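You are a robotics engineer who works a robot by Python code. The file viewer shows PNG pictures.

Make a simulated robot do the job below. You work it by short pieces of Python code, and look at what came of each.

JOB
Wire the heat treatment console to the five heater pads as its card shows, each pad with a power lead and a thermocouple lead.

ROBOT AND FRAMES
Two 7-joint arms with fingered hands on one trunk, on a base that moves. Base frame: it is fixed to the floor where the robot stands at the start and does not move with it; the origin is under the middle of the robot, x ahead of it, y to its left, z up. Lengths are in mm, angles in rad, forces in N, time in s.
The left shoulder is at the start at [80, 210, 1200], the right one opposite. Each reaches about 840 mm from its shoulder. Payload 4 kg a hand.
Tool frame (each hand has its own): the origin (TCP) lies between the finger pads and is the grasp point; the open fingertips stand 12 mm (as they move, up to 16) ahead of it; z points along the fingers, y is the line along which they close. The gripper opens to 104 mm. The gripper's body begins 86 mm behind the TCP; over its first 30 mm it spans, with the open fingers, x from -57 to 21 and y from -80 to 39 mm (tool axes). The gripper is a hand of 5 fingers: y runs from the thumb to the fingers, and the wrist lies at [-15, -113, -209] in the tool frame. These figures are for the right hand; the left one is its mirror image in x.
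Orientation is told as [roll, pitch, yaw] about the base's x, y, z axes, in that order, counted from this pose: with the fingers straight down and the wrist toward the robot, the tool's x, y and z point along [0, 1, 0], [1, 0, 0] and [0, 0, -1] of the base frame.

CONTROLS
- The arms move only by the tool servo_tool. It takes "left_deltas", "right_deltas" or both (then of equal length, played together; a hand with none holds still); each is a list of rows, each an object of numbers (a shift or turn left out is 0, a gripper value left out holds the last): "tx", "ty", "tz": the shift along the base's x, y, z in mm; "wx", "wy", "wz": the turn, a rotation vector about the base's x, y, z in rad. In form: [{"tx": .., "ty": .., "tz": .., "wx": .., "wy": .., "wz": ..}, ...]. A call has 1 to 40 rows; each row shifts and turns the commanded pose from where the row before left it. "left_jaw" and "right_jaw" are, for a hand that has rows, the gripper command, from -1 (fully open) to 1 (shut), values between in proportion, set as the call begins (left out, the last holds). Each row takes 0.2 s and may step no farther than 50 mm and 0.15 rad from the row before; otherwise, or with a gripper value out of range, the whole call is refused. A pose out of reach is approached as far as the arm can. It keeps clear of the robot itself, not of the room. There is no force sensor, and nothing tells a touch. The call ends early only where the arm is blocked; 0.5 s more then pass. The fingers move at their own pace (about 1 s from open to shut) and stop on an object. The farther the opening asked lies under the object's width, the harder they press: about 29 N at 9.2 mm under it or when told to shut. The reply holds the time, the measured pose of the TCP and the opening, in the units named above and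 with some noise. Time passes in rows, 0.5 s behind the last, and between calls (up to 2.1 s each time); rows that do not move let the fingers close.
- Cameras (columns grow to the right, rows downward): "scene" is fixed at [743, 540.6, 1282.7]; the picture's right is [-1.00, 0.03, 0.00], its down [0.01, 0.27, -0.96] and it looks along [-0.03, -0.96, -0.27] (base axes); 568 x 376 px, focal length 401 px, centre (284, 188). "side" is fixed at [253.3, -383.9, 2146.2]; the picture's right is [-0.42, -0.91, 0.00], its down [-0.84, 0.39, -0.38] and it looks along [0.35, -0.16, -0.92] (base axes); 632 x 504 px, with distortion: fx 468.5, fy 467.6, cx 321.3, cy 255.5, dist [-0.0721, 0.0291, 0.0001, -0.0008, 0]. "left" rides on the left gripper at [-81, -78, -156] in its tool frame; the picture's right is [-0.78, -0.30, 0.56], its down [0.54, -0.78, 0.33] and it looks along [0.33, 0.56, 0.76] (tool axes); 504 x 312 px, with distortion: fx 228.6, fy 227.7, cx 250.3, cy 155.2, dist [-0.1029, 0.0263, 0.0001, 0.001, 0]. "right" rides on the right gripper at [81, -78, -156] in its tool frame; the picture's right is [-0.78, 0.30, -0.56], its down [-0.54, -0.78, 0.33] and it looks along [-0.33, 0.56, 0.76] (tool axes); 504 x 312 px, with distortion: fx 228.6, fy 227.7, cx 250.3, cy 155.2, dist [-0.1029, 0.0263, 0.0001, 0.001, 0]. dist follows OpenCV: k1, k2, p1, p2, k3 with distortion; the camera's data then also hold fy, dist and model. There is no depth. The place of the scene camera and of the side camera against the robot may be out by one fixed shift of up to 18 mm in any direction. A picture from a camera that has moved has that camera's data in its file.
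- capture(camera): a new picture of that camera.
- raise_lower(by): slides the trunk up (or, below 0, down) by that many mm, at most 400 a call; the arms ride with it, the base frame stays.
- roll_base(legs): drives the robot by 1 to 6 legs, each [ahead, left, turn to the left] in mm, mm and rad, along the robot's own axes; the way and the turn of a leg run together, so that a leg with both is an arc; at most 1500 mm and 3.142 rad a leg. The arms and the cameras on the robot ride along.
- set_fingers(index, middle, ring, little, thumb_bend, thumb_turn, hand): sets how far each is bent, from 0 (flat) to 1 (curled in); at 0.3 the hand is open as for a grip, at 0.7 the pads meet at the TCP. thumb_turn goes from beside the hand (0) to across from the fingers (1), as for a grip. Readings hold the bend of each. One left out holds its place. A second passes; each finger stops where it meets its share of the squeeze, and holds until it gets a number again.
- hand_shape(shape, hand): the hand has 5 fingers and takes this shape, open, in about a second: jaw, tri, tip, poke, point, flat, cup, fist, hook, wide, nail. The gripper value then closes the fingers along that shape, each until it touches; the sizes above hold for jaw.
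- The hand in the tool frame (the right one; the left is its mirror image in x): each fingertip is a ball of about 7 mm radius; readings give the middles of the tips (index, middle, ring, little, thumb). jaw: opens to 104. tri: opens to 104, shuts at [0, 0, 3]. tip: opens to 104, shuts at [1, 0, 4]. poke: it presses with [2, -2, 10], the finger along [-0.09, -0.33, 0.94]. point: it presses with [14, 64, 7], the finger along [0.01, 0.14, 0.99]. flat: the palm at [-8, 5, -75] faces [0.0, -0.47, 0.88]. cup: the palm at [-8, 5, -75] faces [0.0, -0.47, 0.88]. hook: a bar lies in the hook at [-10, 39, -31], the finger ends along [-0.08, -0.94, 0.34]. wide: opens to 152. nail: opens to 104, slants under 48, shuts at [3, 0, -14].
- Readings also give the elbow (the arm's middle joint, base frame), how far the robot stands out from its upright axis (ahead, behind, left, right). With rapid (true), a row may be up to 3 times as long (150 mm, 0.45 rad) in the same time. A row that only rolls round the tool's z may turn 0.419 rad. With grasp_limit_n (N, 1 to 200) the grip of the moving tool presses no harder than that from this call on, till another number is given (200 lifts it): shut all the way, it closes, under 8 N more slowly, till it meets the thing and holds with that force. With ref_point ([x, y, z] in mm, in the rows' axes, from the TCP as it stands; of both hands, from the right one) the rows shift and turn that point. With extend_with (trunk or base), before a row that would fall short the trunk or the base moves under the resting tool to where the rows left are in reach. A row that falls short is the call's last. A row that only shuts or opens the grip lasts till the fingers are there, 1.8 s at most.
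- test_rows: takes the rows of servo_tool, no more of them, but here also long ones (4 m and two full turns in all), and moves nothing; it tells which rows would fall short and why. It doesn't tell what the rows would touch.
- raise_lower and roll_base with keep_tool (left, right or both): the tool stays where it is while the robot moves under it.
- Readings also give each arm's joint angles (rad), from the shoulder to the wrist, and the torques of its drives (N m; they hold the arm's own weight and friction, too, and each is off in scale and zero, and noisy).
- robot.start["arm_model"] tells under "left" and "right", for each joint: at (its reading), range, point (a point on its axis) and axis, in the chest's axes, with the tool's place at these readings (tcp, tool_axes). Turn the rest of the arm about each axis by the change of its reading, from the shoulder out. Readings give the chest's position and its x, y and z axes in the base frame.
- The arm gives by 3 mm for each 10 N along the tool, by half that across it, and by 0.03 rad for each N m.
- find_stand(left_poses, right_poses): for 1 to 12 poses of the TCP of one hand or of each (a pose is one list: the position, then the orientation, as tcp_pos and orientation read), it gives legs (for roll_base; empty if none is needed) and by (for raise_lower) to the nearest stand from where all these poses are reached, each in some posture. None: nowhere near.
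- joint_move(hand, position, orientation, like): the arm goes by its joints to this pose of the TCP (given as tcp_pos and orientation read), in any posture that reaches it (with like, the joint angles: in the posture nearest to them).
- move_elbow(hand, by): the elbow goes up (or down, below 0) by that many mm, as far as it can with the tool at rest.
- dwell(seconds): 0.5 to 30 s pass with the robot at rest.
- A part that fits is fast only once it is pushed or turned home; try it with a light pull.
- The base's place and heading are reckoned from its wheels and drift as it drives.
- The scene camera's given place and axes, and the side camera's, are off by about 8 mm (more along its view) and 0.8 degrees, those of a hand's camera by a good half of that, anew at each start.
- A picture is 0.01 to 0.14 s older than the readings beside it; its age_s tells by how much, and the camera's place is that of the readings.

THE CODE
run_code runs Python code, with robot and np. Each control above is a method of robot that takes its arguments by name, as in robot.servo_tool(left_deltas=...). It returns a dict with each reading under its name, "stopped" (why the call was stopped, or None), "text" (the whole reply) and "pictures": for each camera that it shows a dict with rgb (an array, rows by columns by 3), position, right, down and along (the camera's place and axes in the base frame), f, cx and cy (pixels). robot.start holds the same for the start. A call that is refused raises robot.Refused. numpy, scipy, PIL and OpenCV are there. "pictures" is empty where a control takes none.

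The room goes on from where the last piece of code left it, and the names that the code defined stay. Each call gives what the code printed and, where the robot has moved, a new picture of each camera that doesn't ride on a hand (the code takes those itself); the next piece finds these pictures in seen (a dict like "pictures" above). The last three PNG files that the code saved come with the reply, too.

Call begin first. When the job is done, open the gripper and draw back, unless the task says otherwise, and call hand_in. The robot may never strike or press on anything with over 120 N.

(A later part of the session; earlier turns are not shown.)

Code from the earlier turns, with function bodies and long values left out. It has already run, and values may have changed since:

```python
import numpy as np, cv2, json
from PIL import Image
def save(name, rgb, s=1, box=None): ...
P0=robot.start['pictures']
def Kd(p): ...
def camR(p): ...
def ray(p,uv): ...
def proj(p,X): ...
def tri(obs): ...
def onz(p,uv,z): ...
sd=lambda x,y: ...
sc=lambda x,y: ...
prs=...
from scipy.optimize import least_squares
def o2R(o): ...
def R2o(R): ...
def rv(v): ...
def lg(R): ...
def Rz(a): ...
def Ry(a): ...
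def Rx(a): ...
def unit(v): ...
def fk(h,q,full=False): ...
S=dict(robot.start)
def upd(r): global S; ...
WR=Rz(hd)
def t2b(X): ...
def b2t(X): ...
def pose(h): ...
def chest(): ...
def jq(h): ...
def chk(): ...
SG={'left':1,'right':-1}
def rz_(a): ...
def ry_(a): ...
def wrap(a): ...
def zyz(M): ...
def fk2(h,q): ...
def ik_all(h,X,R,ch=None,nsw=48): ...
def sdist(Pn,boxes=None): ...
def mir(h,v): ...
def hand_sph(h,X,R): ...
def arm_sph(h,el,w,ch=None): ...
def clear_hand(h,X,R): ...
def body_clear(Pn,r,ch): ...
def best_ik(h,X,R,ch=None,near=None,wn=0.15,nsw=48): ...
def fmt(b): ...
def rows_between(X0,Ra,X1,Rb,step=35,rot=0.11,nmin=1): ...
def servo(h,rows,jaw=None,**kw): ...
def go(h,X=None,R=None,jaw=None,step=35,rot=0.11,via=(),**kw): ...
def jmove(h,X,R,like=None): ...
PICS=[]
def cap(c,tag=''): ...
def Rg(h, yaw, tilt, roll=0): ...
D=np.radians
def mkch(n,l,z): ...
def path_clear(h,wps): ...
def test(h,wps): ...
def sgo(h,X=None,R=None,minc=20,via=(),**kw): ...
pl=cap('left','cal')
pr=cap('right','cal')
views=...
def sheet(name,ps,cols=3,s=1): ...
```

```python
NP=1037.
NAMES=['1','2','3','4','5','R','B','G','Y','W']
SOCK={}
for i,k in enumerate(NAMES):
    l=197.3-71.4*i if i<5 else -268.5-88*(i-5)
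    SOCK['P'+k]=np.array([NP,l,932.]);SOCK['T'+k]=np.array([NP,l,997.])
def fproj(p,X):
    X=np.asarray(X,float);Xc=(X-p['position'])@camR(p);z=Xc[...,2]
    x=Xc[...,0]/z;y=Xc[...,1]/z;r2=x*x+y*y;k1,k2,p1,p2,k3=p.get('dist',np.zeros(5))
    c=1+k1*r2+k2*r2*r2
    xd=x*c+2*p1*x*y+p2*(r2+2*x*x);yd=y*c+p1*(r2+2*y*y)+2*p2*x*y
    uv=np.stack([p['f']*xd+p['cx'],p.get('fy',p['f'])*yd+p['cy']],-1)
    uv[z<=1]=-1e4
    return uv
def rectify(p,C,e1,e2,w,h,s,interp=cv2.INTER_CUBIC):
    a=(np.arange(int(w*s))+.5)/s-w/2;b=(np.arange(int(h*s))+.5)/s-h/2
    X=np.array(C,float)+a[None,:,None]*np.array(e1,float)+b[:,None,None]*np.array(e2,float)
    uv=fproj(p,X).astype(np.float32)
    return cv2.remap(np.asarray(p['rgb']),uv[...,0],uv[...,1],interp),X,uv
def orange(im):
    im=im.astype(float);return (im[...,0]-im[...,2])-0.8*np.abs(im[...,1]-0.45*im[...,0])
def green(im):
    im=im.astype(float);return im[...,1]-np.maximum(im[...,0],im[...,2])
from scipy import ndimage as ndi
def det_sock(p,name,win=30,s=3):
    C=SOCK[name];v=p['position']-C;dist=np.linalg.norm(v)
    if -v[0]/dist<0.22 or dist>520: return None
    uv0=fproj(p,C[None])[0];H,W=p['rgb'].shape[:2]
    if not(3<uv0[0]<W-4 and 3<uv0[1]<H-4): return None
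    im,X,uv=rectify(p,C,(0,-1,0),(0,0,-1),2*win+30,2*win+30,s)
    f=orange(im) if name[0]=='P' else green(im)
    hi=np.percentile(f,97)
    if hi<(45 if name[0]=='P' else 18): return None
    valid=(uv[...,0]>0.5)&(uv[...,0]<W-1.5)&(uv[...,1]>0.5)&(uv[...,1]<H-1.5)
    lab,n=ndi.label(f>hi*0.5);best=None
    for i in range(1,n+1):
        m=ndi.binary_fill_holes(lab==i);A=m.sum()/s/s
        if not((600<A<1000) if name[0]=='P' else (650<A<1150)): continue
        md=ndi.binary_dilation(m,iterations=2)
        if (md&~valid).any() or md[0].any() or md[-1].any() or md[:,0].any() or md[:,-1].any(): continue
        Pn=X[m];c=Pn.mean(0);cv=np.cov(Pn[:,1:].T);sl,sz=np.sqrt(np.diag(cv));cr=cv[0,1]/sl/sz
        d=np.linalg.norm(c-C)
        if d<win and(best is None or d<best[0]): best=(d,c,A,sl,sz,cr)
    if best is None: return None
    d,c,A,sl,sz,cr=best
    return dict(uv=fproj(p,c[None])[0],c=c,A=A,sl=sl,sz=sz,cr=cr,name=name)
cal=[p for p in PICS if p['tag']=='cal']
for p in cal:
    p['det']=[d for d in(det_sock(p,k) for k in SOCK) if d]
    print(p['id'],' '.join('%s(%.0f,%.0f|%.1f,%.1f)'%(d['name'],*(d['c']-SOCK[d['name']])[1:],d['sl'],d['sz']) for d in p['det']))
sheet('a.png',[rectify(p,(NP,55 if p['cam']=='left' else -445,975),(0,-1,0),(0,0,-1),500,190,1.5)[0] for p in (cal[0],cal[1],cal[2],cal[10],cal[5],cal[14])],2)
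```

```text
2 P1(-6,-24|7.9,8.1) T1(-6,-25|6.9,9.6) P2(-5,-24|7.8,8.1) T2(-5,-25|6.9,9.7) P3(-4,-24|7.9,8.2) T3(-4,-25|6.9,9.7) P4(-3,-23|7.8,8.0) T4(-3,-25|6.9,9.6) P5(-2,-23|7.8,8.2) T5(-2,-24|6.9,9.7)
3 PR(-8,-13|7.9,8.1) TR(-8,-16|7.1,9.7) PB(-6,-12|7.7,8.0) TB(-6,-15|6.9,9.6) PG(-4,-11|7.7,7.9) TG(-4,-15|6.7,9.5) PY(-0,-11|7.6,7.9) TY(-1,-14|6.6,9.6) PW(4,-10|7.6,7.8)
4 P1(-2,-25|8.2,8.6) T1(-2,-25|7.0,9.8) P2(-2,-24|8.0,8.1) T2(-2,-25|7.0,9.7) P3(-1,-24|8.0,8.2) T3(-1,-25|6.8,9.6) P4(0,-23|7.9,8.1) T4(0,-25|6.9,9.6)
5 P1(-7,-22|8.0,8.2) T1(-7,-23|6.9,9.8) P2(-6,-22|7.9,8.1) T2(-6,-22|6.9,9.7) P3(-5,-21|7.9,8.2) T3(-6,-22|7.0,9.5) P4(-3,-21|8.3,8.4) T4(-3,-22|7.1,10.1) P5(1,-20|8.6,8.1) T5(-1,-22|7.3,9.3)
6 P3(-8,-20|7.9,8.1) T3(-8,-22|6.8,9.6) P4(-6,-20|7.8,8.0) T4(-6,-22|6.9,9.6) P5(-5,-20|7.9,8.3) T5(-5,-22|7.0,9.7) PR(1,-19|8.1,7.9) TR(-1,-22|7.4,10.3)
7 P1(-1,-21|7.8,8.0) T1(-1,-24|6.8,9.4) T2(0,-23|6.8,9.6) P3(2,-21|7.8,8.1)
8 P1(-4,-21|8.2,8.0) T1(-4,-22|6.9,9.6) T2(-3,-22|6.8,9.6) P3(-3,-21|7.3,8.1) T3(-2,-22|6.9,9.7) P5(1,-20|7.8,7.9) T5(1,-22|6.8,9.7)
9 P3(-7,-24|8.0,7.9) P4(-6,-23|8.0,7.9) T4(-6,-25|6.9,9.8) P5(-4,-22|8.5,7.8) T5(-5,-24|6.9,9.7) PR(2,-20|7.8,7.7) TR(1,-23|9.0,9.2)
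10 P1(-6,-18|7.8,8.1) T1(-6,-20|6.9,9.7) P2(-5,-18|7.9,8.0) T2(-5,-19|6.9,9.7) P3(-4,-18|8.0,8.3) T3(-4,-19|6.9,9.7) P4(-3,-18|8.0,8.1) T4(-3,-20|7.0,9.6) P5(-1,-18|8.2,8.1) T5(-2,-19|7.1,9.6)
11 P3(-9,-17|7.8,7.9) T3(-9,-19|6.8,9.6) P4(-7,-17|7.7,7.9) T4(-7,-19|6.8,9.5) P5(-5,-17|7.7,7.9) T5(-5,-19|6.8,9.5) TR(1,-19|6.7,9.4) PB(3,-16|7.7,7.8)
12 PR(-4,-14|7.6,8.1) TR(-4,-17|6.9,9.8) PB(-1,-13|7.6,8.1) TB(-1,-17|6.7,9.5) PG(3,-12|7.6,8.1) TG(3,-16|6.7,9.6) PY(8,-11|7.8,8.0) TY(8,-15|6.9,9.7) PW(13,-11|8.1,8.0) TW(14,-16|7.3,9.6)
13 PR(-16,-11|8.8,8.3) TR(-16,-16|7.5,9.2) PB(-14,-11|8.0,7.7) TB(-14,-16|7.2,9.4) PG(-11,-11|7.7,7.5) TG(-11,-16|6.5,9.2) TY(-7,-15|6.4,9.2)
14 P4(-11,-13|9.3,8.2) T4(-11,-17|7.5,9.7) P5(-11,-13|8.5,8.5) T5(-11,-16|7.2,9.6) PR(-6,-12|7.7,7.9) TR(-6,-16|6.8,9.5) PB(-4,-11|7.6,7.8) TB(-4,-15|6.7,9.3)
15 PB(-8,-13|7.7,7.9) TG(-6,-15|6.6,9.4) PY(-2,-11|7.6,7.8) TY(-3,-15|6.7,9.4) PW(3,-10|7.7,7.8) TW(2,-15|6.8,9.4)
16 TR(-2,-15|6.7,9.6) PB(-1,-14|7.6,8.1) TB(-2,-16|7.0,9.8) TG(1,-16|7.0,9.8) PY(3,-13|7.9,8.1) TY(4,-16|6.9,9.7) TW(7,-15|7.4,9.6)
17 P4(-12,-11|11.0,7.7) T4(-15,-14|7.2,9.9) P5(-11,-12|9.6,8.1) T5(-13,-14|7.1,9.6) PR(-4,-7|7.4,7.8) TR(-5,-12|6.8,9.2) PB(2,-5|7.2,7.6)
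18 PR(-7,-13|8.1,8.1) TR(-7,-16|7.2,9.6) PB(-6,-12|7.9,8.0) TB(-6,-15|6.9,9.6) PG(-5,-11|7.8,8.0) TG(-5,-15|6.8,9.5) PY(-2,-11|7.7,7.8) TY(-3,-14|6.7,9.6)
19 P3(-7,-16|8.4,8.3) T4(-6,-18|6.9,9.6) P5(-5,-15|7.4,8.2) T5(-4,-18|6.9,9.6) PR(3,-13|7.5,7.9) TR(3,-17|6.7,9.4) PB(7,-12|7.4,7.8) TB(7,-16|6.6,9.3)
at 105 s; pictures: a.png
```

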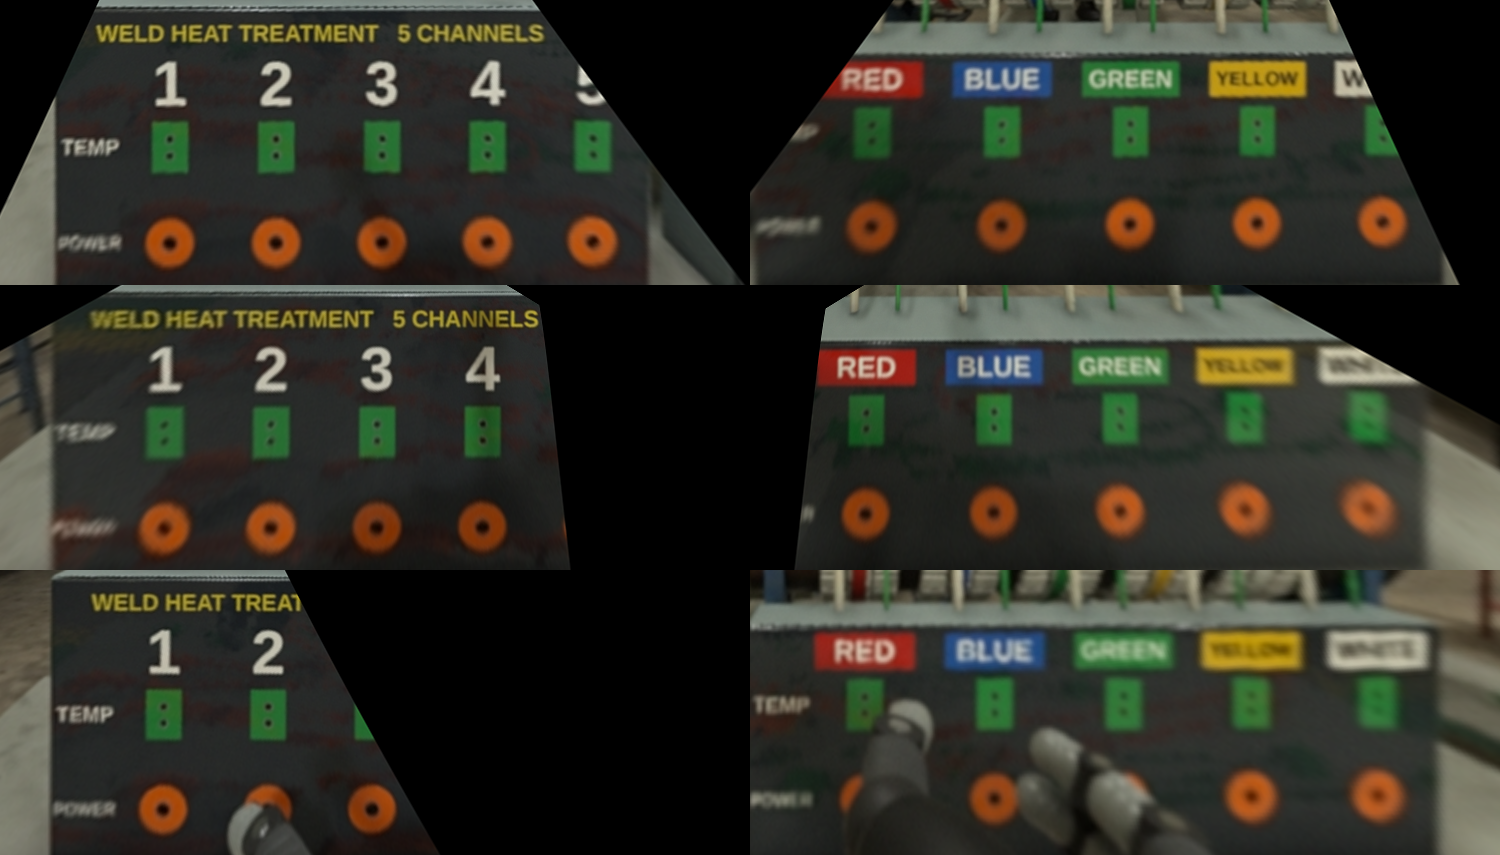

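```python
def good(d):
    if d['name'][0]=='P': return abs(d['sl']-7.9)<0.45 and abs(d['sz']-8.05)<0.4 and abs(d['cr'])<0.08
    return abs(d['sl']-6.9)<0.35 and abs(d['sz']-9.6)<0.4 and abs(d['cr'])<0.08
def sockpos(g,name):
    i=NAMES.index(name[1]);z=g[0] if name[0]=='P' else g[1]
    if i<5: d=(2-i)*g[2];n0,l0,a=g[4:7]
    else: d=(7-i)*g[3];n0,l0,a=g[7:10]
    return np.array([n0-d*np.sin(a),l0+d*np.cos(a),z])
def raw_cam(p): return b2t(p['bpos']),WR.T@p['bR']
def with_pose(p,C,R):
    q=dict(p);q['position']=C;q['right'],q['down'],q['along']=R.T;return q
def corr_cam(p,e,dv=None):
    C,R=raw_cam(p);C=C+R@e[:3];R=R@rv(e[3:6])
    if dv is not None: C=C+dv[:3];R=rv(dv[3:])@R
    return with_pose(p,C,R)
def BA(ps,sp=0.7,sr=0.002):
    obs=[[d for d in p['det'] if good(d)] for p in ps]
    def res(x,split=False):
        g=x[:10];E={'left':x[10:16],'right':x[16:22]};out=[];pri=[]
        for i,p in enumerate(ps):
            dv=x[22+6*i:28+6*i];q=corr_cam(p,E[p['cam']],dv)
            out.append(((fproj(q,np.array([sockpos(g,d['name']) for d in obs[i]]))-np.array([d['uv'] for d in obs[i]]))/0.15).ravel())
            pri.append(dv/np.r_[[sp]*3,[sr]*3])
        pri.append(x[10:22]/np.r_[[5]*3,[.01]*3,[5]*3,[.01]*3])
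        return out if split else np.concatenate(out+pri)
    x0=np.r_[912,977,71.4,88,NP,50,0,NP,-448,0,np.zeros(12+6*len(ps))]
    s=least_squares(res,x0,loss='soft_l1',x_scale='jac')
    return s,res
s,res=BA(cal);x=s.x
sig=np.sqrt(np.diag(np.linalg.inv(s.jac.T@s.jac)))
print('geom',np.round(x[:10],4).tolist(),np.round(sig[:10],4).tolist())
print('L',np.round(x[10:16],4).tolist(),np.round(sig[10:16],4).tolist());print('R',np.round(x[16:22],4).tolist(),np.round(sig[16:22],4).tolist())
for i,(p,r_) in enumerate(zip(cal,res(x,True))): print(p['id'],p['cam'],len(r_)//2,'rms px %.2f'%(0.15*np.sqrt(np.mean(r_**2))),x[22+6*i:25+6*i],x[25+6*i:28+6*i]*1000)
```

```text
Traceback (most recent call last):
  File "code14", line 30, in <module>
    s,res=BA(cal);x=s.x
          ~~^^^^^
  File "code14", line 28, in BA
    s=least_squares(res,x0,loss='soft_l1',x_scale='jac')
  File "code14", line 23, in res
    out.append(((fproj(q,np.array([sockpos(g,d['name']) for d in obs[i]]))-np.array([d['uv'] for d in obs[i]]))/0.15).ravel())
                 ~~~~~^^^^^^^^^^^^^^^^^^^^^^^^^^^^^^^^^^^^^^^^^^^^^^^^^^^^
  File "code13", line 9, in fproj
    X=np.asarray(X,float);Xc=(X-p['position'])@camR(p);z=Xc[...,2]
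                              ~^~~~~~~~~~~~~~
ValueError: operands could not be broadcast together with shapes (0,) (3,)
at 105 s; pictures: none, as the robot has not moved
```

```python
def rep(ps,s,res):
    x=s.x;sig=np.sqrt(np.diag(np.linalg.inv(s.jac.T@s.jac)))
    print('geom',np.round(x[:10],4).tolist(),np.round(sig[:10],4).tolist())
    print('L',np.round(x[10:16],4).tolist(),np.round(sig[10:16],4).tolist());print('R',np.round(x[16:22],4).tolist(),np.round(sig[16:22],4).tolist())
    for i,(p,r_) in enumerate(zip(ps,res(x,True))): print(p['id'],p['cam'],len(r_)//2,'rms px %.2f'%(0.15*np.sqrt(np.mean(r_**2))),x[22+6*i:25+6*i],x[25+6*i:28+6*i]*1000)
ps=[p for p in cal if sum(good(d) for d in p['det'])>=2]
s,res=BA(ps);x=s.x
EXT={'left':x[10:16].copy(),'right':x[16:22].copy()};G=x[:10].copy()
for k in SOCK: SOCK[k]=sockpos(G,k)
for p in cal:
    q=corr_cam(p,EXT[p['cam']]);p['det']=[d for d in(det_sock(q,k,12) for k in SOCK) if d]
ps=[p for p in cal if sum(good(d) for d in p['det'])>=2]
s,res=BA(ps);rep(ps,s,res)
A=np.array([[d['sl'],d['sz'],d['name'][0]=='P'] for p in cal for d in p['det']]);print(np.round(np.median(A[A[:,2]==1],0),2).tolist(),np.round(np.median(A[A[:,2]==0],0),2).tolist())
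```

```text
geom [910.5809, 975.5088, 71.8213, 89.8334, 1038.7769, 54.444, 0.0085, 1043.2011, -450.5553, 0.0085] [0.5891, 0.5573, 0.1396, 0.1765, 0.7901, 0.6537, 0.0018, 0.8548, 0.6858, 0.0019]
L [0.4473, -4.0405, -7.7329, -0.002, -0.0006, -0.0039] [0.88, 0.7069, 0.7133, 0.0012, 0.0014, 0.0016]
R [4.7395, 0.8648, -6.6032, 0.0083, -0.0028, 0.0032] [0.9505, 0.6698, 0.6896, 0.0013, 0.0017, 0.0018]
2 left 10 rms px 0.08 [0.9 0.4 0.1] [ 1.2 -0.7  0.2]
3 right 5 rms px 0.06 [ 0.3  0.2 -0.5] [-0.4  0.3  0.7]
4 left 7 rms px 0.10 [-0.1 -0.1 -0.8] [-0.2  0.4  0.2]
5 left 7 rms px 0.14 [0.1 0.3 0.5] [-0.7 -1.9 -0.1]
6 left 7 rms px 0.09 [-0.3  1.2  0.2] [-0.3  0.6  0.9]
7 left 4 rms px 0.10 [-0.4 -0.7  0.5] [-0.7  0.5 -0.9]
8 left 6 rms px 0.05 [ 0.2 -0.2  0.1] [-0.2 -0.4 -0.6]
9 left 4 rms px 0.12 [ 0.1 -0.  -0.2] [-0.1  0.6 -0.5]
10 left 9 rms px 0.09 [ 0.1  0.  -0.6] [0.3 1.1 1.3]
11 left 8 rms px 0.07 [-0.1 -0.4 -1.3] [ 0.3  0.4 -0. ]
12 right 5 rms px 0.08 [ 1.5 -0.4  0.2] [-0.9 -0.8 -0.7]
13 right 4 rms px 0.12 [ 0.  -0.  -0.2] [ 0.8 -0.2  0.2]
14 right 6 rms px 0.12 [-0.6  0.9  0.3] [0.5 0.9 1.5]
15 right 6 rms px 0.05 [-0.4 -0.   0.2] [-0.6  0.3 -0.7]
16 right 2 rms px 0.07 [0.6 0.  0.1] [ 0.4 -1.2  1.3]
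17 right 3 rms px 0.05 [-0.5 -0.2 -0.2] [-0.9  0.2  0.9]
18 right 7 rms px 0.10 [-0.1  0.   0.1] [ 1.2  0.3 -0.6]
19 right 6 rms px 0.08 [-0.4 -0.3  0.9] [-1.5 -0.6 -0.8]
[7.97, 8.16, 1.0] [7.03, 9.84, 0.0]
at 105 s; pictures: none, as the robot has not moved
```

```python
def BA2(ps,sp=0.7,sr=0.002):
    obs=[[d for d in p['det'] if good(d)] for p in ps]
    def gg(x):
        z,n0,l0,a,dd=x[:5];return np.array([z,z+65,72,90,n0,l0,a,n0+dd*np.sin(a),l0-dd*np.cos(a),a])
    def res(x,split=False):
        g=gg(x);E={'left':x[5:11],'right':x[11:17]};out=[];pri=[]
        for i,p in enumerate(ps):
            dv=x[17+6*i:23+6*i];q=corr_cam(p,E[p['cam']],dv)
            out.append(((fproj(q,np.array([sockpos(g,d['name']) for d in obs[i]]))-np.array([d['uv'] for d in obs[i]]))/0.12).ravel())
            pri.append(dv/np.r_[[sp]*3,[sr]*3])
        pri.append(x[5:17]/np.r_[[5]*3,[.01]*3,[5]*3,[.01]*3])
        return out if split else np.concatenate(out+pri)
    s=least_squares(res,np.r_[910,1039,54,0,505,np.zeros(12+6*len(ps))],loss='soft_l1',x_scale='jac');return s,res
s,res=BA2(ps);x=s.x;print(np.round(x[:17],4).tolist(),s.cost)
EXT={'left':x[5:11].copy(),'right':x[11:17].copy()}
# new table frame: panel plane n=1040, socket 3 at l=54
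z0,n0,l0,a0,DD=x[:5]
org=t2b((n0,l0,0));WR=WR@Rz(a0);Wt=org-WR@np.array([1040,54,0.]);Wt[2]=z0-910
NP=1040.
for i,k in enumerate(NAMES):
    l=54+(2-i)*72 if i<5 else 54-DD+(7-i)*90
    SOCK['P'+k]=np.array([NP,l,910.]);SOCK['T'+k]=np.array([NP,l,975.])
print(Wt,np.arctan2(WR[1,0],WR[0,0]))
_cap=cap
def cap(c,tag=''):
    p=_cap(c,tag)
    if c in EXT:
        p.update(corr_cam(p,EXT[c]));p['tcp']=pose(c);p['tips']=np.array(S[c+'_fingertips'])
    return p
for p in PICS:
    p.update(corr_cam(p,EXT[p['cam']]));h=p['cam'];p['tcp']=(b2t(p['S'][h+'_tcp_pos']),WR.T@o2R(p['S'][h+'_orientation']));p['tips']=np.array(p['S'][h+'_fingertips'])
def loc(p,win=12,prior=(1.0,0.003),verbose=False):
    det=[d for d in(det_sock(p,k,win) for k in SOCK) if d and good(d)]
    if not det: return p,[],np.zeros(6)
    C,R=p['position'],camR(p);Xs=np.array([SOCK[d['name']] for d in det]);U=np.array([d['uv'] for d in det])
    f=lambda v:np.r_[((fproj(with_pose(p,C+v[:3],rv(v[3:])@R),Xs)-U)/0.12).ravel(),v[:3]/prior[0],v[3:]/prior[1]]
    v=least_squares(f,np.zeros(6),loss='soft_l1',x_scale=[1,1,1,.003,.003,.003]).x
    if verbose: print([d['name'] for d in det],v[:3],v[3:]*1000)
    return with_pose(p,C+v[:3],rv(v[3:])@R),det,v
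def zoom(p,X,half=40,s=8,draw=None):
    c=fproj(p,np.array([X],float))[0];x0,y0=int(round(c[0]))-half,int(round(c[1]))-half
    im=np.array(Image.fromarray(np.asarray(p['rgb'])).crop((x0,y0,x0+2*half,y0+2*half)).resize((2*half*s,2*half*s),Image.BICUBIC))
    tf=lambda X:(fproj(p,np.atleast_2d(X))-[x0,y0]+.5)*s-.5
    if draw: draw(im,tf)
    return im
def poly(im,uv,col=(255,0,255),closed=False): cv2.polylines(im,[np.round(uv*16).astype(np.int32)],closed,col,1,cv2.LINE_AA,4)
def circ3(C,n,r,k=40):
    n=unit(n);a=unit(np.cross(n,[0.3,0.2,1]));b=np.cross(n,a);t=np.linspace(0,2*np.pi,k)[:,None];return C+r*(a*np.cos(t)+b*np.sin(t))
def drawtips(p):
    def d(im,tf):
        X,R=p['tcp']
        for t in p['tips'][[0,1,4]]:
            C=X+R@t;poly(im,tf(circ3(C,C-p['position'],7)))
    return d
sheet('a.png',[zoom(p,p['tcp'][0],50,7,drawtips(p)) for p in PICS[:2]],2)
ims=[]
for i,k in((2,'2'),(5,'1'),(7,'1'),(3,'G'),(15,'Y'),(14,'B')):
    q,_,_=loc(PICS[i],verbose=True);im=rectify(q,(NP,SOCK['P'+k][1],920),(0,-1,0),(0,0,-1),40,160,6)[0]
    for z in range(840,1001,10): cv2.line(im,(0,int((1000-z)*6)),(25 if z%50 else 50,int((1000-z)*6)),(0,255,255),1)
    ims.append(im)
sheet('b.png',ims,6)
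```

```text
[910.4579, 1039.0477, 55.0028, 0.0087, 506.0368, 0.3324, -4.5569, -8.3185, -0.002, -0.0001, -0.004, 4.7302, 0.5718, -7.0125, 0.0082, -0.0029, 0.003] 62.68718861577513
[-3.9 -7.1  0.5] -0.43850650910463385
['P1', 'T1', 'P2', 'T2', 'P3', 'T3', 'P4', 'T4', 'P5', 'T5'] [ 0.9  0.5 -0. ] [ 1.3 -0.8  0.2]
['P1', 'T1', 'P2', 'T2', 'P3', 'T3', 'P5'] [0.3 1.2 0.2] [-3.  -2.9 -2.2]
['P1', 'T1', 'T2', 'P3'] [-0.2 -0.4  0.6] [-0.8  0.8 -0.2]
['PR', 'PB', 'PG', 'PY', 'PW'] [ 0.3  0.2 -0.6] [-0.6  0.4  0.6]
['PB', 'TG', 'PY', 'TY', 'PW', 'TW'] [-0.3 -0.2  0.1] [-0.7  0.2 -0.9]
['T4', 'T5', 'PR', 'TR', 'PB', 'TB'] [-0.7  1.1  0.5] [0.4 1.6 1.2]
at 105 s; pictures: a.png, b.png
```

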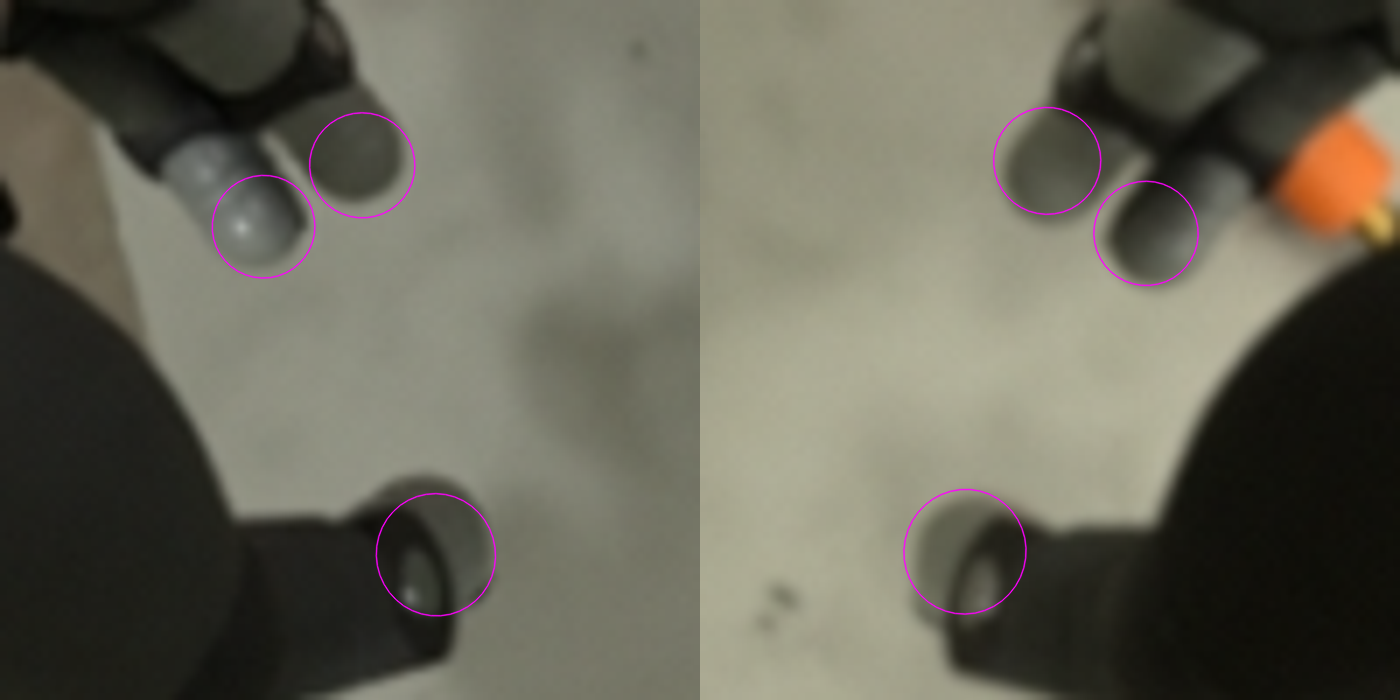

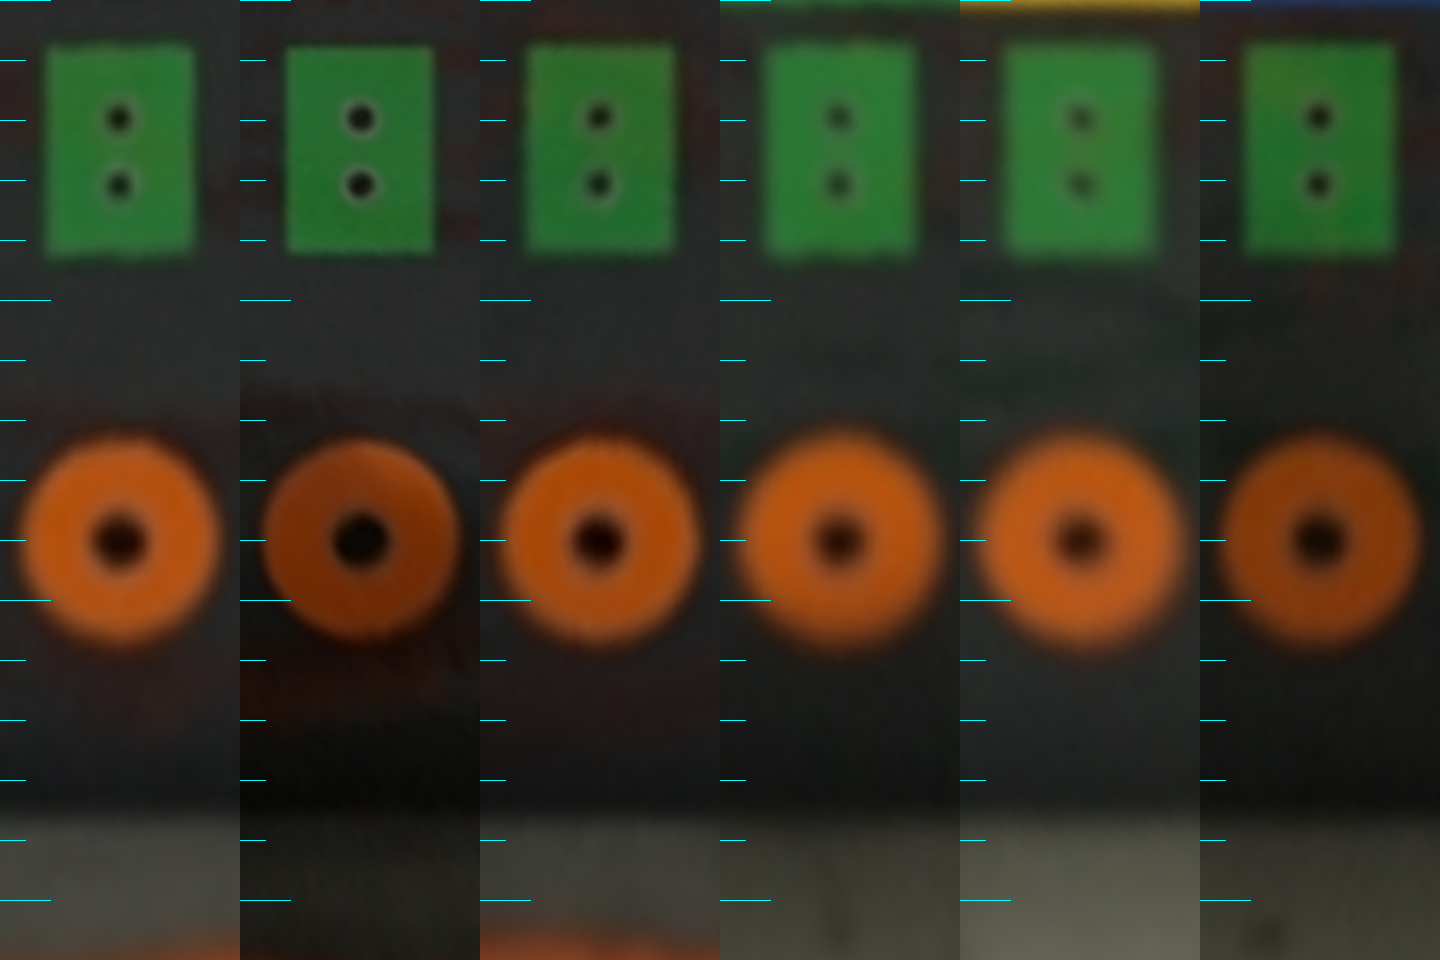

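```python
ZT=865.
BOX=[((605,-860,0),(1290,430,ZT)),((1040,-132,ZT),(1260,275,1068)),((1060,-82,1068),(1140,225,1170)),((1092,-82,1170),(1140,225,1270)),((1040,-680,ZT),(1110,-190,1035)),((1100,-770,ZT),(1290,-150,1130))]
FIX={}
for c in('side','scene'):
    p=dict(P0[c]);p['position']=b2t(p['position'])
    for k in('right','down','along'): p[k]=WR.T@p[k]
    ks=['P1','P2','P3','P4','P5','T1','T5','PR','PB','PW','TR','TW']
    U=np.array([sd(*prs[k][0]) if c=='side' else sc(*prs[k][1]) for k in ks]);Xs=np.array([SOCK[k] for k in ks])
    # add plugs seen by the hand cameras
    ex=[(onz(PICS[0],(1010/3-.33,578/3-.33),ZT+7),(180,724),(833,842)),(onz(PICS[0],(1255/3-.33,340/3-.33),ZT+7),(291,696),(860,740)),(onz(PICS[1],(490/3-.33,470/3-.33),ZT+7),(1220,710),(1150,422)),(onz(PICS[1],(133/3-.33,410/3-.33),ZT+7),(1125,751),None)]
    for X,a,b in ex:
        if c=='side' or (b and X[1]>0): Xs=np.vstack([Xs,X]);U=np.vstack([U,sd(*a) if c=='side' else sc(*b)])
    C,R=p['position'],camR(p)
    f=lambda v:np.r_[((fproj(with_pose(p,C+v[:3],rv(v[3:])@R),Xs)-U)/0.3).ravel(),v[:3]/15,v[3:]/0.015]
    s=least_squares(f,np.zeros(6),loss='soft_l1',x_scale=[1,1,1,.003,.003,.003]);v=s.x;print(c,v[:3],v[3:]*1000,np.abs(s.fun[:-6]).max()*.3)
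    FIX[c]=with_pose(p,C+v[:3],rv(v[3:])@R)
def capf(c):
    p=dict(FIX[c]);p['rgb']=robot.capture(camera=c)['pictures'][c]['rgb'];return p
def topmap(p,s=1.2,z=None,C=(835,-215),w=1300,h=480,grid=100):
    im=rectify(p,(C[0],C[1],ZT+7 if z is None else z),(0,-1,0),(-1,0,0),w,h,s)[0].copy()
    for l in range(-900,500,grid):
        x=int((C[1]+w/2-l)*s);cv2.line(im,(x,0),(x,8),(0,255,255),1);cv2.putText(im,str(l),(x-15,20),0,0.4,(0,255,255),1)
        for n in range(600,1100,grid): cv2.circle(im,(x,int((C[0]+h/2-n)*s)),1,(0,0,255),-1)
    for n in range(600,1100,grid):
        y=int((C[0]+h/2-n)*s);cv2.putText(im,str(n),(2,y+4),0,0.4,(0,255,255),1)
    return im
save('a.png',topmap(FIX['side']))
def gridim(im,s,st=10):
    im=im.copy()
    for y in range(0,im.shape[0],st*s):
        for x in range(0,im.shape[1],st*s): cv2.circle(im,(x,y),1,(255,0,255),-1)
    return im
a=onz(PICS[0],(1010/3,578/3),ZT+10);b=onz(PICS[0],(965/3,290/3),ZT+11);c=onz(PICS[1],(133/3,410/3),ZT+10);d=onz(PICS[2],(790/3,205/3),ZT+11);print(a,b,c,d)
sheet('b.png',[gridim(rectify(p,X,(0,-1,0),(-1,0,0),100,50,6)[0],6) for p,X in((PICS[0],a),(PICS[0],b),(PICS[1],c),(PICS[2],d))],2)
```

```text
side [-5.7 -0.2 -4.4] [-2.1  0.2 -0.1] 0.8739462397512625
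scene [14.7 -6.9 -5.5] [ 7.1 19.6 -1.1] 0.2615831245647655
[679.7 298.8 875. ] [782.6 259.2 876. ] [ 662.2 -575.5  875. ] [980.6 213.1 876. ]
at 105 s; pictures: a.png, b.png
```

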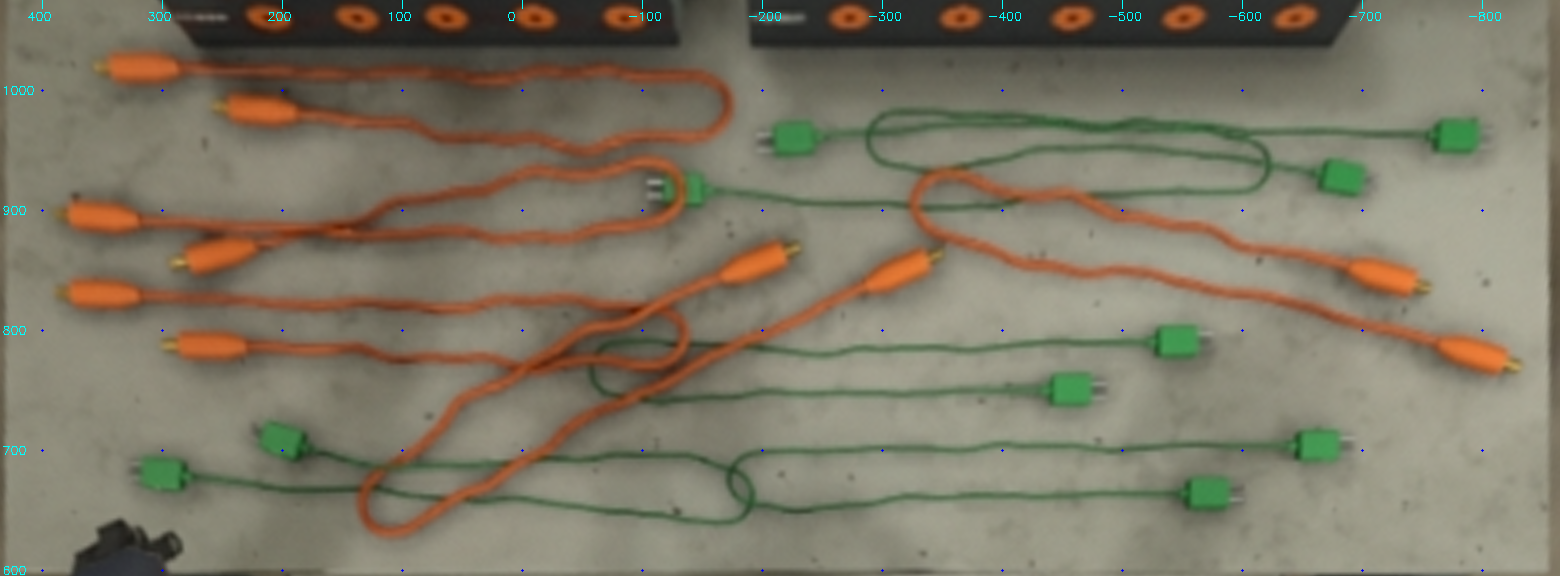

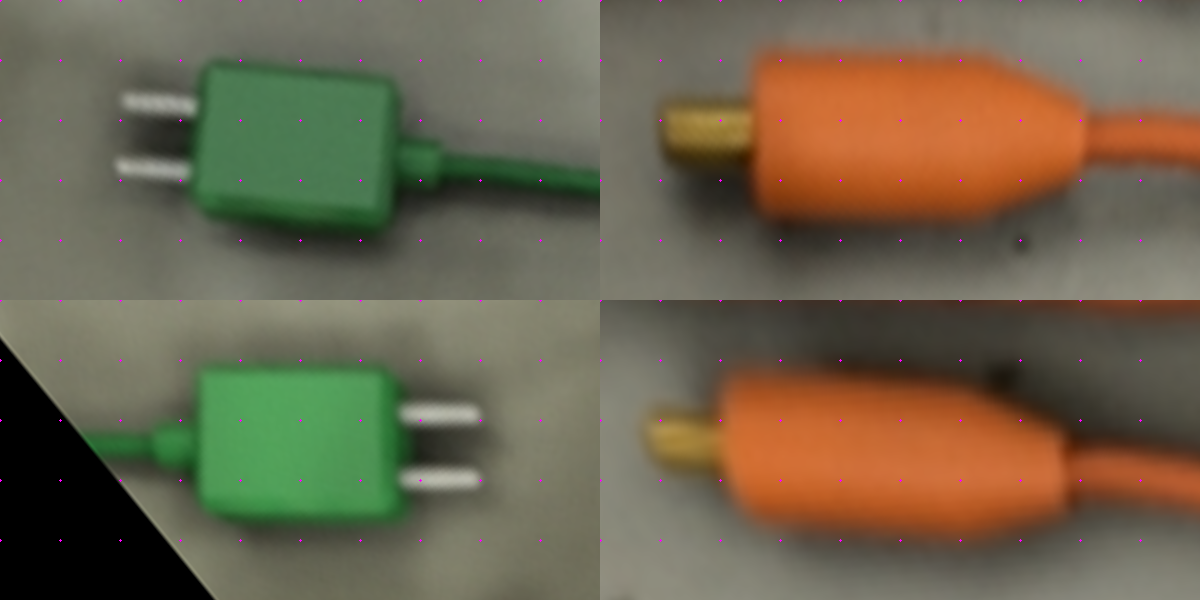

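```python
DIM={'P':[11.,39.,55.,5.5],'T':[33.,24.,13.]}
PINL={'P':14.,'T':13.5}
_t=np.linspace(0,2*np.pi,48,endpoint=False)
def ring(x,r,y=0): return np.c_[np.full(48,x),y+r*np.cos(_t),r*np.sin(_t)]
_sp=np.array([unit(v) for v in np.array(np.meshgrid([-1,-.4,0,.4,1],[-1,-.4,0,.4,1],[-1,-.4,0,.4,1])).reshape(3,-1).T if np.abs(v).max()==1])
def body_pts(kind,d=None):
    d=DIM[kind] if d is None else d
    if kind=='P': return np.vstack([ring(0,d[0]-1),ring(-1,d[0]),ring(-d[1],d[0]),ring(-d[2],d[3])])
    r=1.8;out=[]
    for sx in(-1,1):
        for sy in(-1,1):
            for sz in(-1,1):
                s=np.array([sx,sy,sz]);m=(_sp*s>=0).all(1)
                out.append(np.array([-d[0]/2,0,0])+s*(np.array(d)/2-r)+r*_sp[m])
    return np.vstack(out)
def pin_pts(kind):
    L=PINL[kind]
    if kind=='P': return [np.vstack([ring(0,4),ring(L-1,4),ring(L,3)])]
    return [np.vstack([ring(0,2,y),ring(L-.7,2,y),ring(L,1.3,y)]) for y in(-5.55,5.55)]
def hull_idx(uv): return cv2.convexHull(uv.astype(np.float32),returnPoints=False)[:,0]
def chroma(p,kind):
    key='ch'+kind
    if key not in p:
        im=np.asarray(p['rgb']).astype(float)
        p[key]=(im[...,0]-0.5*(im[...,1]+im[...,2])) if kind=='P' else (im[...,1]-0.5*(im[...,0]+im[...,2]))
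    return p[key]
def occl(p,uv,hands):
    # True where a finger of the given hands may cover the point
    m=np.zeros(len(uv),bool)
    for C,r in hands:
        c=fproj(p,C);dd=np.linalg.norm(C-p['position'],axis=1);rr=p['f']*r/dd*1.1+1.2
        m|=(np.linalg.norm(uv[:,None]-c[None],axis=2)<rr[None]).any(1)
    return m
def finger_sph(h,X=None,R=None,tips=None,nf=(0,1,4)):
    if X is None: X,R=pose(h);tips=np.array(S[h+'_fingertips'])
    C=[];r=[]
    for i in nf:
        d=np.array([0,0.42,-0.9]) if i<4 else np.array([0,-0.3,-0.95])
        for t in(0,5,10,15,20,26,32): C.append(tips[i]+d*t);r.append(7.3+t*0.06)
    return X+np.array(C)@R.T,np.array(r)
def edges(p,kind,X,R,rng,hands=(),d=None):
    B=body_pts(kind,d);Pw=X+B@R.T;uv=fproj(p,Pw)
    if (uv<-500).any(): return None
    ix=hull_idx(uv);a=uv[ix];b=np.roll(a,-1,0);L=np.linalg.norm(b-a,axis=1);cum=np.r_[0,np.cumsum(L)]
    s=np.arange(0,cum[-1],1.2);j=np.clip(np.searchsorted(cum,s,side='right')-1,0,len(ix)-1);t=(s-cum[j])/np.maximum(L[j],1e-9)
    i0=ix[j];i1=np.roll(ix,-1)[j];q=uv[i0]*(1-t[:,None])+uv[i1]*t[:,None]
    tg=(b-a)[j]/np.maximum(L[j],1e-9)[:,None];nr=np.c_[tg[:,1],-tg[:,0]];nr*=np.sign(((q-a.mean(0))*nr).sum(1))[:,None]
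    o=np.arange(-rng-2.5,rng+2.51,0.25);pts=q[:,None]+nr[:,None]*o[None,:,None];H,W=p['rgb'].shape[:2]
    ch=chroma(p,kind);v=ndi.map_coordinates(ch,[pts[...,1],pts[...,0]],order=1,mode='nearest')
    g=-ndi.gaussian_filter1d(v,2,axis=1,order=1)*4
    gg=g*(np.abs(o)<=rng)[None]*np.exp(-0.5*(o/(1.5*rng))**2)[None];k=gg.argmax(1);ar=np.arange(len(k))
    w=np.clip(g-0.4*g[ar,k][:,None],0,None)*(np.abs(o[None]-o[k][:,None])<=2);off=(w*o).sum(1)/np.maximum(w.sum(1),1e-9)
    vin=v[ar,np.clip(k-9,0,len(o)-1)];vout=v[ar,np.clip(k+9,0,len(o)-1)]
    e=q+nr*off[:,None]
    ok=(vin>(28 if kind=='P' else 14))&(vout<0.45*vin)&(e[:,0]>2)&(e[:,0]<W-3)&(e[:,1]>2)&(e[:,1]<H-3)&(np.abs(o[k])<rng-.1)
    if hands: ok&=~occl(p,e,hands)&~occl(p,q,hands)
    return dict(i0=i0[ok],i1=i1[ok],t=t[ok],nr=nr[ok],e=e[ok],n=len(ok))
def eres(p,E,Pw):
    uv=fproj(p,Pw);q=uv[E['i0']]*(1-E['t'][:,None])+uv[E['i1']]*E['t'][:,None];return ((q-E['e'])*E['nr']).sum(1)
def fitplug(ps,kind,X,R,sig=(10,10,10,.3,.3,.3),hands=(),rngs=(7,5,3,2.5,2,2),fitdim=False,verbose=True):
    # sig: prior in the plug's own axes
    X0=np.array(X,float);Ra=R.copy();sig=np.array(sig,float);d=np.array(DIM[kind]);nd=len(d) if fitdim else 0;v=np.zeros(6+nd+len(ps))
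    P_=lambda v:(X0+Ra@v[:3],Ra@rv(v[3:6]),d+v[6:6+nd] if fitdim else d)
    for rng in rngs:
        X,R,dd=P_(v);Es=[edges(p,kind,X,R,rng,hands,dd) for p in ps]
        def f(v):
            X,R,dd=P_(v);Pw=X+body_pts(kind,dd)@R.T if fitdim else X+B0@R.T
            return np.concatenate([(eres(p,E,Pw)+v[6+nd+i])/(0.3*rng) for i,(p,E) in enumerate(zip(ps,Es)) if E is not None and len(E['t'])]+[v[:6]/sig,v[6:6+nd]/3,v[6+nd:]/0.12])
        B0=body_pts(kind)
        s=least_squares(f,v,loss='cauchy',x_scale=np.r_[1,1,1,.03,.03,.03,np.ones(nd+len(ps))],max_nfev=15);v=s.x
    X,R,dd=P_(v);Pw=X+body_pts(kind,dd)@R.T
    info=[(len(E['t']),E['n'],round(float(np.median(np.abs(eres(p,E,Pw)+v[6+nd+i]))),2)) if E is not None and len(E['t']) else None for i,(p,E) in enumerate(zip(ps,Es))]
    if verbose: print('fit',X,'axis',np.round(R[:,0],3).tolist(),info,np.round(dd,2).tolist() if fitdim else '')
    global LASTE;LASTE=Es
    return X,R
def drawplug(p,kind,X,R,extra=None,body=True):
    def d(im,tf):
        for B in ([body_pts(kind)] if body else [])+pin_pts(kind):
            uv=tf(X+B@R.T);poly(im,uv[hull_idx(uv)],(0,255,255),True)
        if extra: extra(im,tf)
    return d
def inview(p,X,m=25):
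    u=fproj(p,np.array([X]))[0];return m<u[0]<504-m and m<u[1]<312-m
LP={p['id']:loc(p)[0] for p in PICS}
ims=[]
for kind,X,yw,ids in(('P',(787,286,876),90,(0,4,7,8)),('P',(986,243,876),86,(0,2,7)),('T',(712,216,871.5),75,(0,2,4,7,8)),('T',(790,-563,871.5),-90,(1,3,12,15,16)),('T',(752,-475,871.5),-90,(3,15,16))):
    ps=[LP[i] for i in ids if inview(LP[i],X,12)]
    X,R=fitplug(ps,kind,X,Rz(D(yw)),sig=(10,10,3,.03,.05,.3),fitdim=True)
    ims+=[zoom(p,X-R[:,0]*15,35,4,drawplug(p,kind,X,R)) for p in ps[:3]]
sheet('a.png',ims,5)
```

```text
fit [788.2 283.3 871.7] axis [0.019, 1.0, -0.009] [(98, 107, 0.12), (67, 72, 0.21), (92, 102, 0.07), (68, 72, 0.27)] [10.64, 37.99, 54.13, 5.52]
fit [981.8 239.9 876.8] axis [0.072, 0.997, 0.001] [(35, 76, 0.1), (72, 79, 0.1), (46, 76, 0.24)] [10.37, 37.19, 50.47, 6.47]
fit [714.6 215.6 867.3] axis [0.313, 0.948, -0.055] [(106, 113, 0.1), (98, 117, 0.26), (69, 76, 0.26), (110, 120, 0.39)] [32.53, 23.5, 13.59]
fit [ 791.8 -563.3  867.1] axis [0.008, -1.0, -0.025] [(81, 88, 0.18), (79, 87, 0.18), (54, 60, 0.12), (71, 80, 0.22), (54, 61, 0.23)] [31.3, 24.23, 10.5]
fit [ 751.2 -474.4  865.6] axis [-0.01, -0.985, -0.173] [(87, 94, 0.32), (95, 104, 0.18), (66, 79, 0.23)] [32.45, 23.96, 10.68]
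at 105 s; pictures: a.png
```

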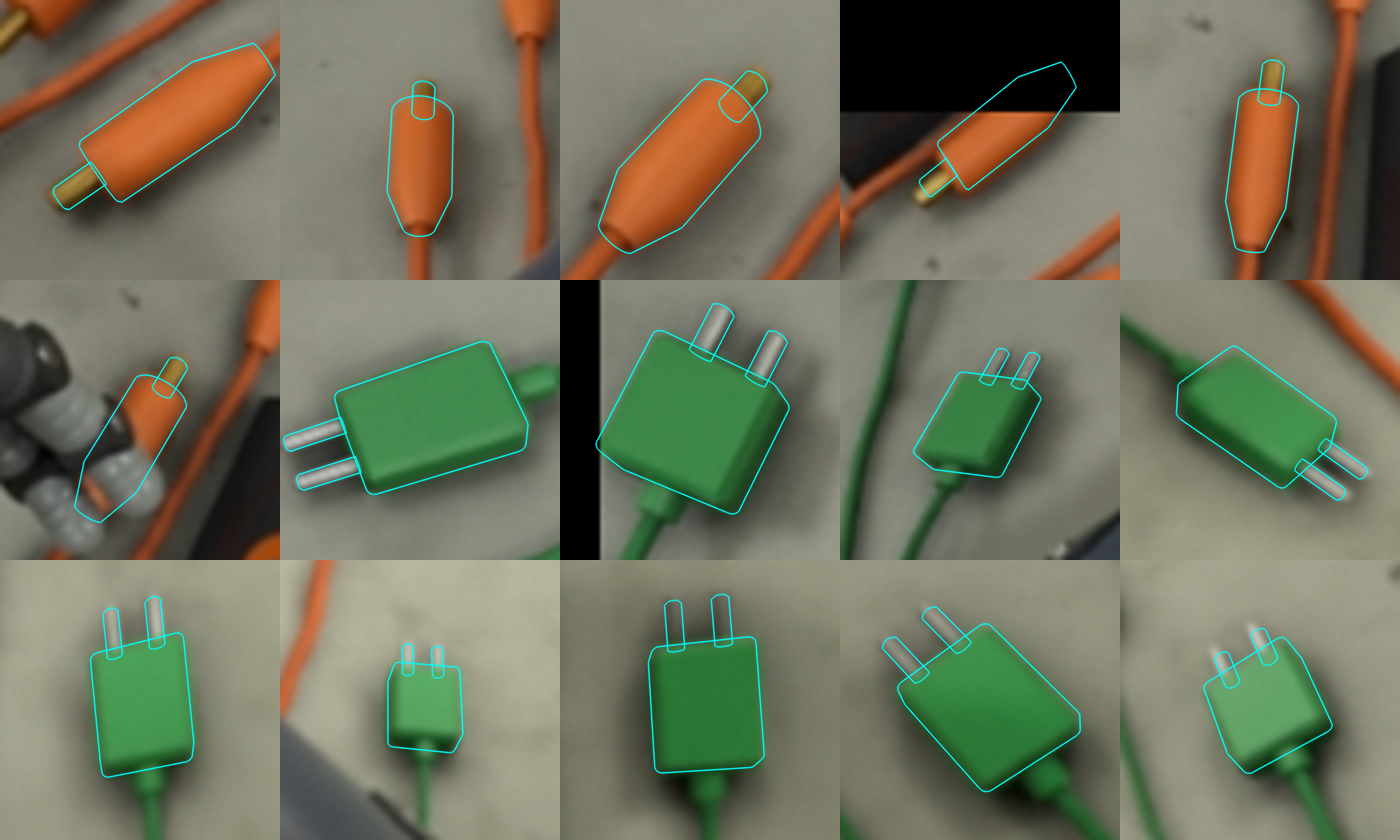

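```python
def sweep(pa,pb,C,w=50):
    best=[]
    for z in np.arange(850,875,0.5):
        a,b=[cv2.cvtColor(rectify(p,(C[0],C[1],z),(0,-1,0),(-1,0,0),w,w,2)[0],cv2.COLOR_RGB2GRAY).astype(float) for p in(pa,pb)]
        a,b=[ndi.gaussian_filter(i,2)-ndi.gaussian_filter(i,8) for i in(a,b)]
        best.append((float((a*b).sum()/np.sqrt((a*a).sum()*(b*b).sum()+1e-9)),z))
    return max(best)
for i,j,uv in((2,0,(742/3,95/3)),(4,0,(0,0)),(3,12,(1395/3,265/3)),(3,15,(1395/3,265/3)),(3,15,(1048/3,311/3)),(3,12,(1048/3,311/3)),(3,15,(932/3,10/3)),(7,0,None)):
    if i==4: C=onz(LP[0],(803/3,113/3),861)
    elif uv is None: C=onz(LP[0],(803/3,113/3),861)
    else: C=onz(LP[i],uv,861)
    print(i,j,C,sweep(LP[i],LP[j],C,24))
def edges(p,kind,X,R,rng,hands=(),d=None):
    B=body_pts(kind,d);Pw=X+B@R.T;uv=fproj(p,Pw)
    if (uv<-500).any(): return None
    ix=hull_idx(uv);a=uv[ix];b=np.roll(a,-1,0);L=np.linalg.norm(b-a,axis=1);cum=np.r_[0,np.cumsum(L)]
    s=np.arange(0,cum[-1],1.2);j=np.clip(np.searchsorted(cum,s,side='right')-1,0,len(ix)-1);t=(s-cum[j])/np.maximum(L[j],1e-9)
    i0=ix[j];i1=np.roll(ix,-1)[j];q=uv[i0]*(1-t[:,None])+uv[i1]*t[:,None]
    tg=(b-a)[j]/np.maximum(L[j],1e-9)[:,None];nr=np.c_[tg[:,1],-tg[:,0]];nr*=np.sign(((q-a.mean(0))*nr).sum(1))[:,None]
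    o=np.arange(-rng-3,rng+3.01,0.25);pts=q[:,None]+nr[:,None]*o[None,:,None];H,W=p['rgb'].shape[:2]
    ch=chroma(p,kind);v=ndi.map_coordinates(ch,[pts[...,1],pts[...,0]],order=1,mode='nearest')
    if 'lum' not in p: p['lum']=np.asarray(p['rgb']).astype(float)@[.299,.587,.114]
    lum=ndi.map_coordinates(p['lum'],[pts[...,1],pts[...,0]],order=1,mode='nearest')
    vn=v/(ndi.gaussian_filter1d(lum,2,axis=1)+25)**0.5
    g=-ndi.gaussian_filter1d(vn,2,axis=1,order=1)*4
    gg=g*(np.abs(o)<=rng)[None]*np.exp(-0.5*(o/(1.5*rng))**2)[None];k=gg.argmax(1);ar=np.arange(len(k))
    w=np.clip(g-0.4*g[ar,k][:,None],0,None)*(np.abs(o[None]-o[k][:,None])<=2);off=(w*o).sum(1)/np.maximum(w.sum(1),1e-9)
    vin=v[ar,np.clip(k-9,0,len(o)-1)];vout=v[ar,np.clip(k+9,0,len(o)-1)]
    if rng<=2:
        gl=ndi.gaussian_filter1d(lum,1.5,axis=1,order=1)*4;near=np.abs(o[None]-off[:,None]-0.2)<=1.0
        k2=(np.abs(gl)*near).argmax(1);pk=gl[ar,k2];gs=gl*np.sign(pk)[:,None]
        ismax=(gs[ar,np.clip(k2-1,0,len(o)-1)]<=gs[ar,k2])&(gs[ar,np.clip(k2+1,0,len(o)-1)]<=gs[ar,k2])&(np.abs(pk)>8)
        w=np.clip(gs-0.6*np.abs(pk)[:,None],0,None)*(np.abs(o[None]-o[k2][:,None])<=1.25);off2=(w*o).sum(1)/np.maximum(w.sum(1),1e-9)
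        off=np.where(ismax,off2,off)
    e=q+nr*off[:,None]
    ok=(vin>(28 if kind=='P' else 12))&(vout<0.45*vin)&(e[:,0]>2)&(e[:,0]<W-3)&(e[:,1]>2)&(e[:,1]<H-3)&(np.abs(o[k])<rng-.1)
    if hands: ok&=~occl(p,e,hands)&~occl(p,q,hands)
    return dict(i0=i0[ok],i1=i1[ok],t=t[ok],nr=nr[ok],e=e[ok],n=len(ok))
ims=[]
for kind,X,yw,ids in(('P',(788,284,871),90,(0,4,7,8)),('P',(833,372,871),90,(0,4,7,8)),('T',(714,216,866.5),72,(0,2,4,7,8)),('T',(681,315,866.5),86,(0,4)),('T',(791,-563,866.5),-90,(1,3,12,15,16)),('T',(751,-475,866.5),-90,(3,15,16))):
    ps=[LP[i] for i in ids if inview(LP[i],X,12)]
    X,R=fitplug(ps,kind,X,Rz(D(yw)),sig=(10,10,5,.01,.01,.3),fitdim=True)
    ims+=[zoom(p,X-R[:,0]*15,35,4,drawplug(p,kind,X,R)) for p in ps[:2]]
sheet('a.png',ims,4)
```

```text
2 0 [959.5 267.7 861. ] (0.9141951447135092, np.float64(860.5))
4 0 [961.  268.6 861. ] (0.9542568753737978, np.float64(860.5))
3 12 [ 710.5 -481.9  861. ] (0.9700993363228829, np.float64(860.0))
3 15 [ 710.5 -481.9  861. ] (0.8955278324448185, np.float64(864.5))
3 15 [ 825.2 -480.5  861. ] (0.3665060658552125, np.float64(856.5))
3 12 [ 825.2 -480.5  861. ] (0.12990032186059658, np.float64(874.5))
3 15 [ 861.4 -617.   861. ] (0.15498732017163305, np.float64(850.0))
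7 0 [961.  268.6 861. ] (0.9453844640144244, np.float64(860.5))
fit [788.3 283.2 871.8] axis [0.018, 1.0, 0.001] [(98, 107, 0.12), (69, 73, 0.22), (93, 102, 0.12), (68, 72, 0.21)] [10.69, 37.89, 54.65, 5.49]
fit [831.6 372.9 871.7] axis [0.035, 0.999, -0.004] [(81, 87, 0.14), (57, 60, 0.12), (78, 82, 0.15)] [10.65, 38.08, 54.83, 5.67]
fit [714.9 215.8 866.7] axis [0.312, 0.947, -0.079] [(107, 115, 0.14), (99, 119, 0.19), (70, 77, 0.36), (114, 123, 0.34)] [33.35, 23.75, 13.59]
fit [684.3 317.4 865.8] axis [0.091, 0.996, -0.005] [(97, 104, 0.15), (63, 68, 0.2)] [33.95, 25.04, 13.11]
fit [ 792.3 -563.8  866. ] axis [0.014, -0.999, -0.038] [(86, 92, 0.24), (82, 90, 0.37), (57, 62, 0.21), (76, 84, 0.13), (57, 63, 0.35)] [32.89, 25.07, 10.88]
fit [ 751.2 -474.5  864.8] axis [-0.013, -0.991, -0.13] [(88, 95, 0.43), (98, 106, 0.18), (73, 83, 0.25)] [32.88, 24.19, 12.62]
at 105 s; pictures: a.png
```

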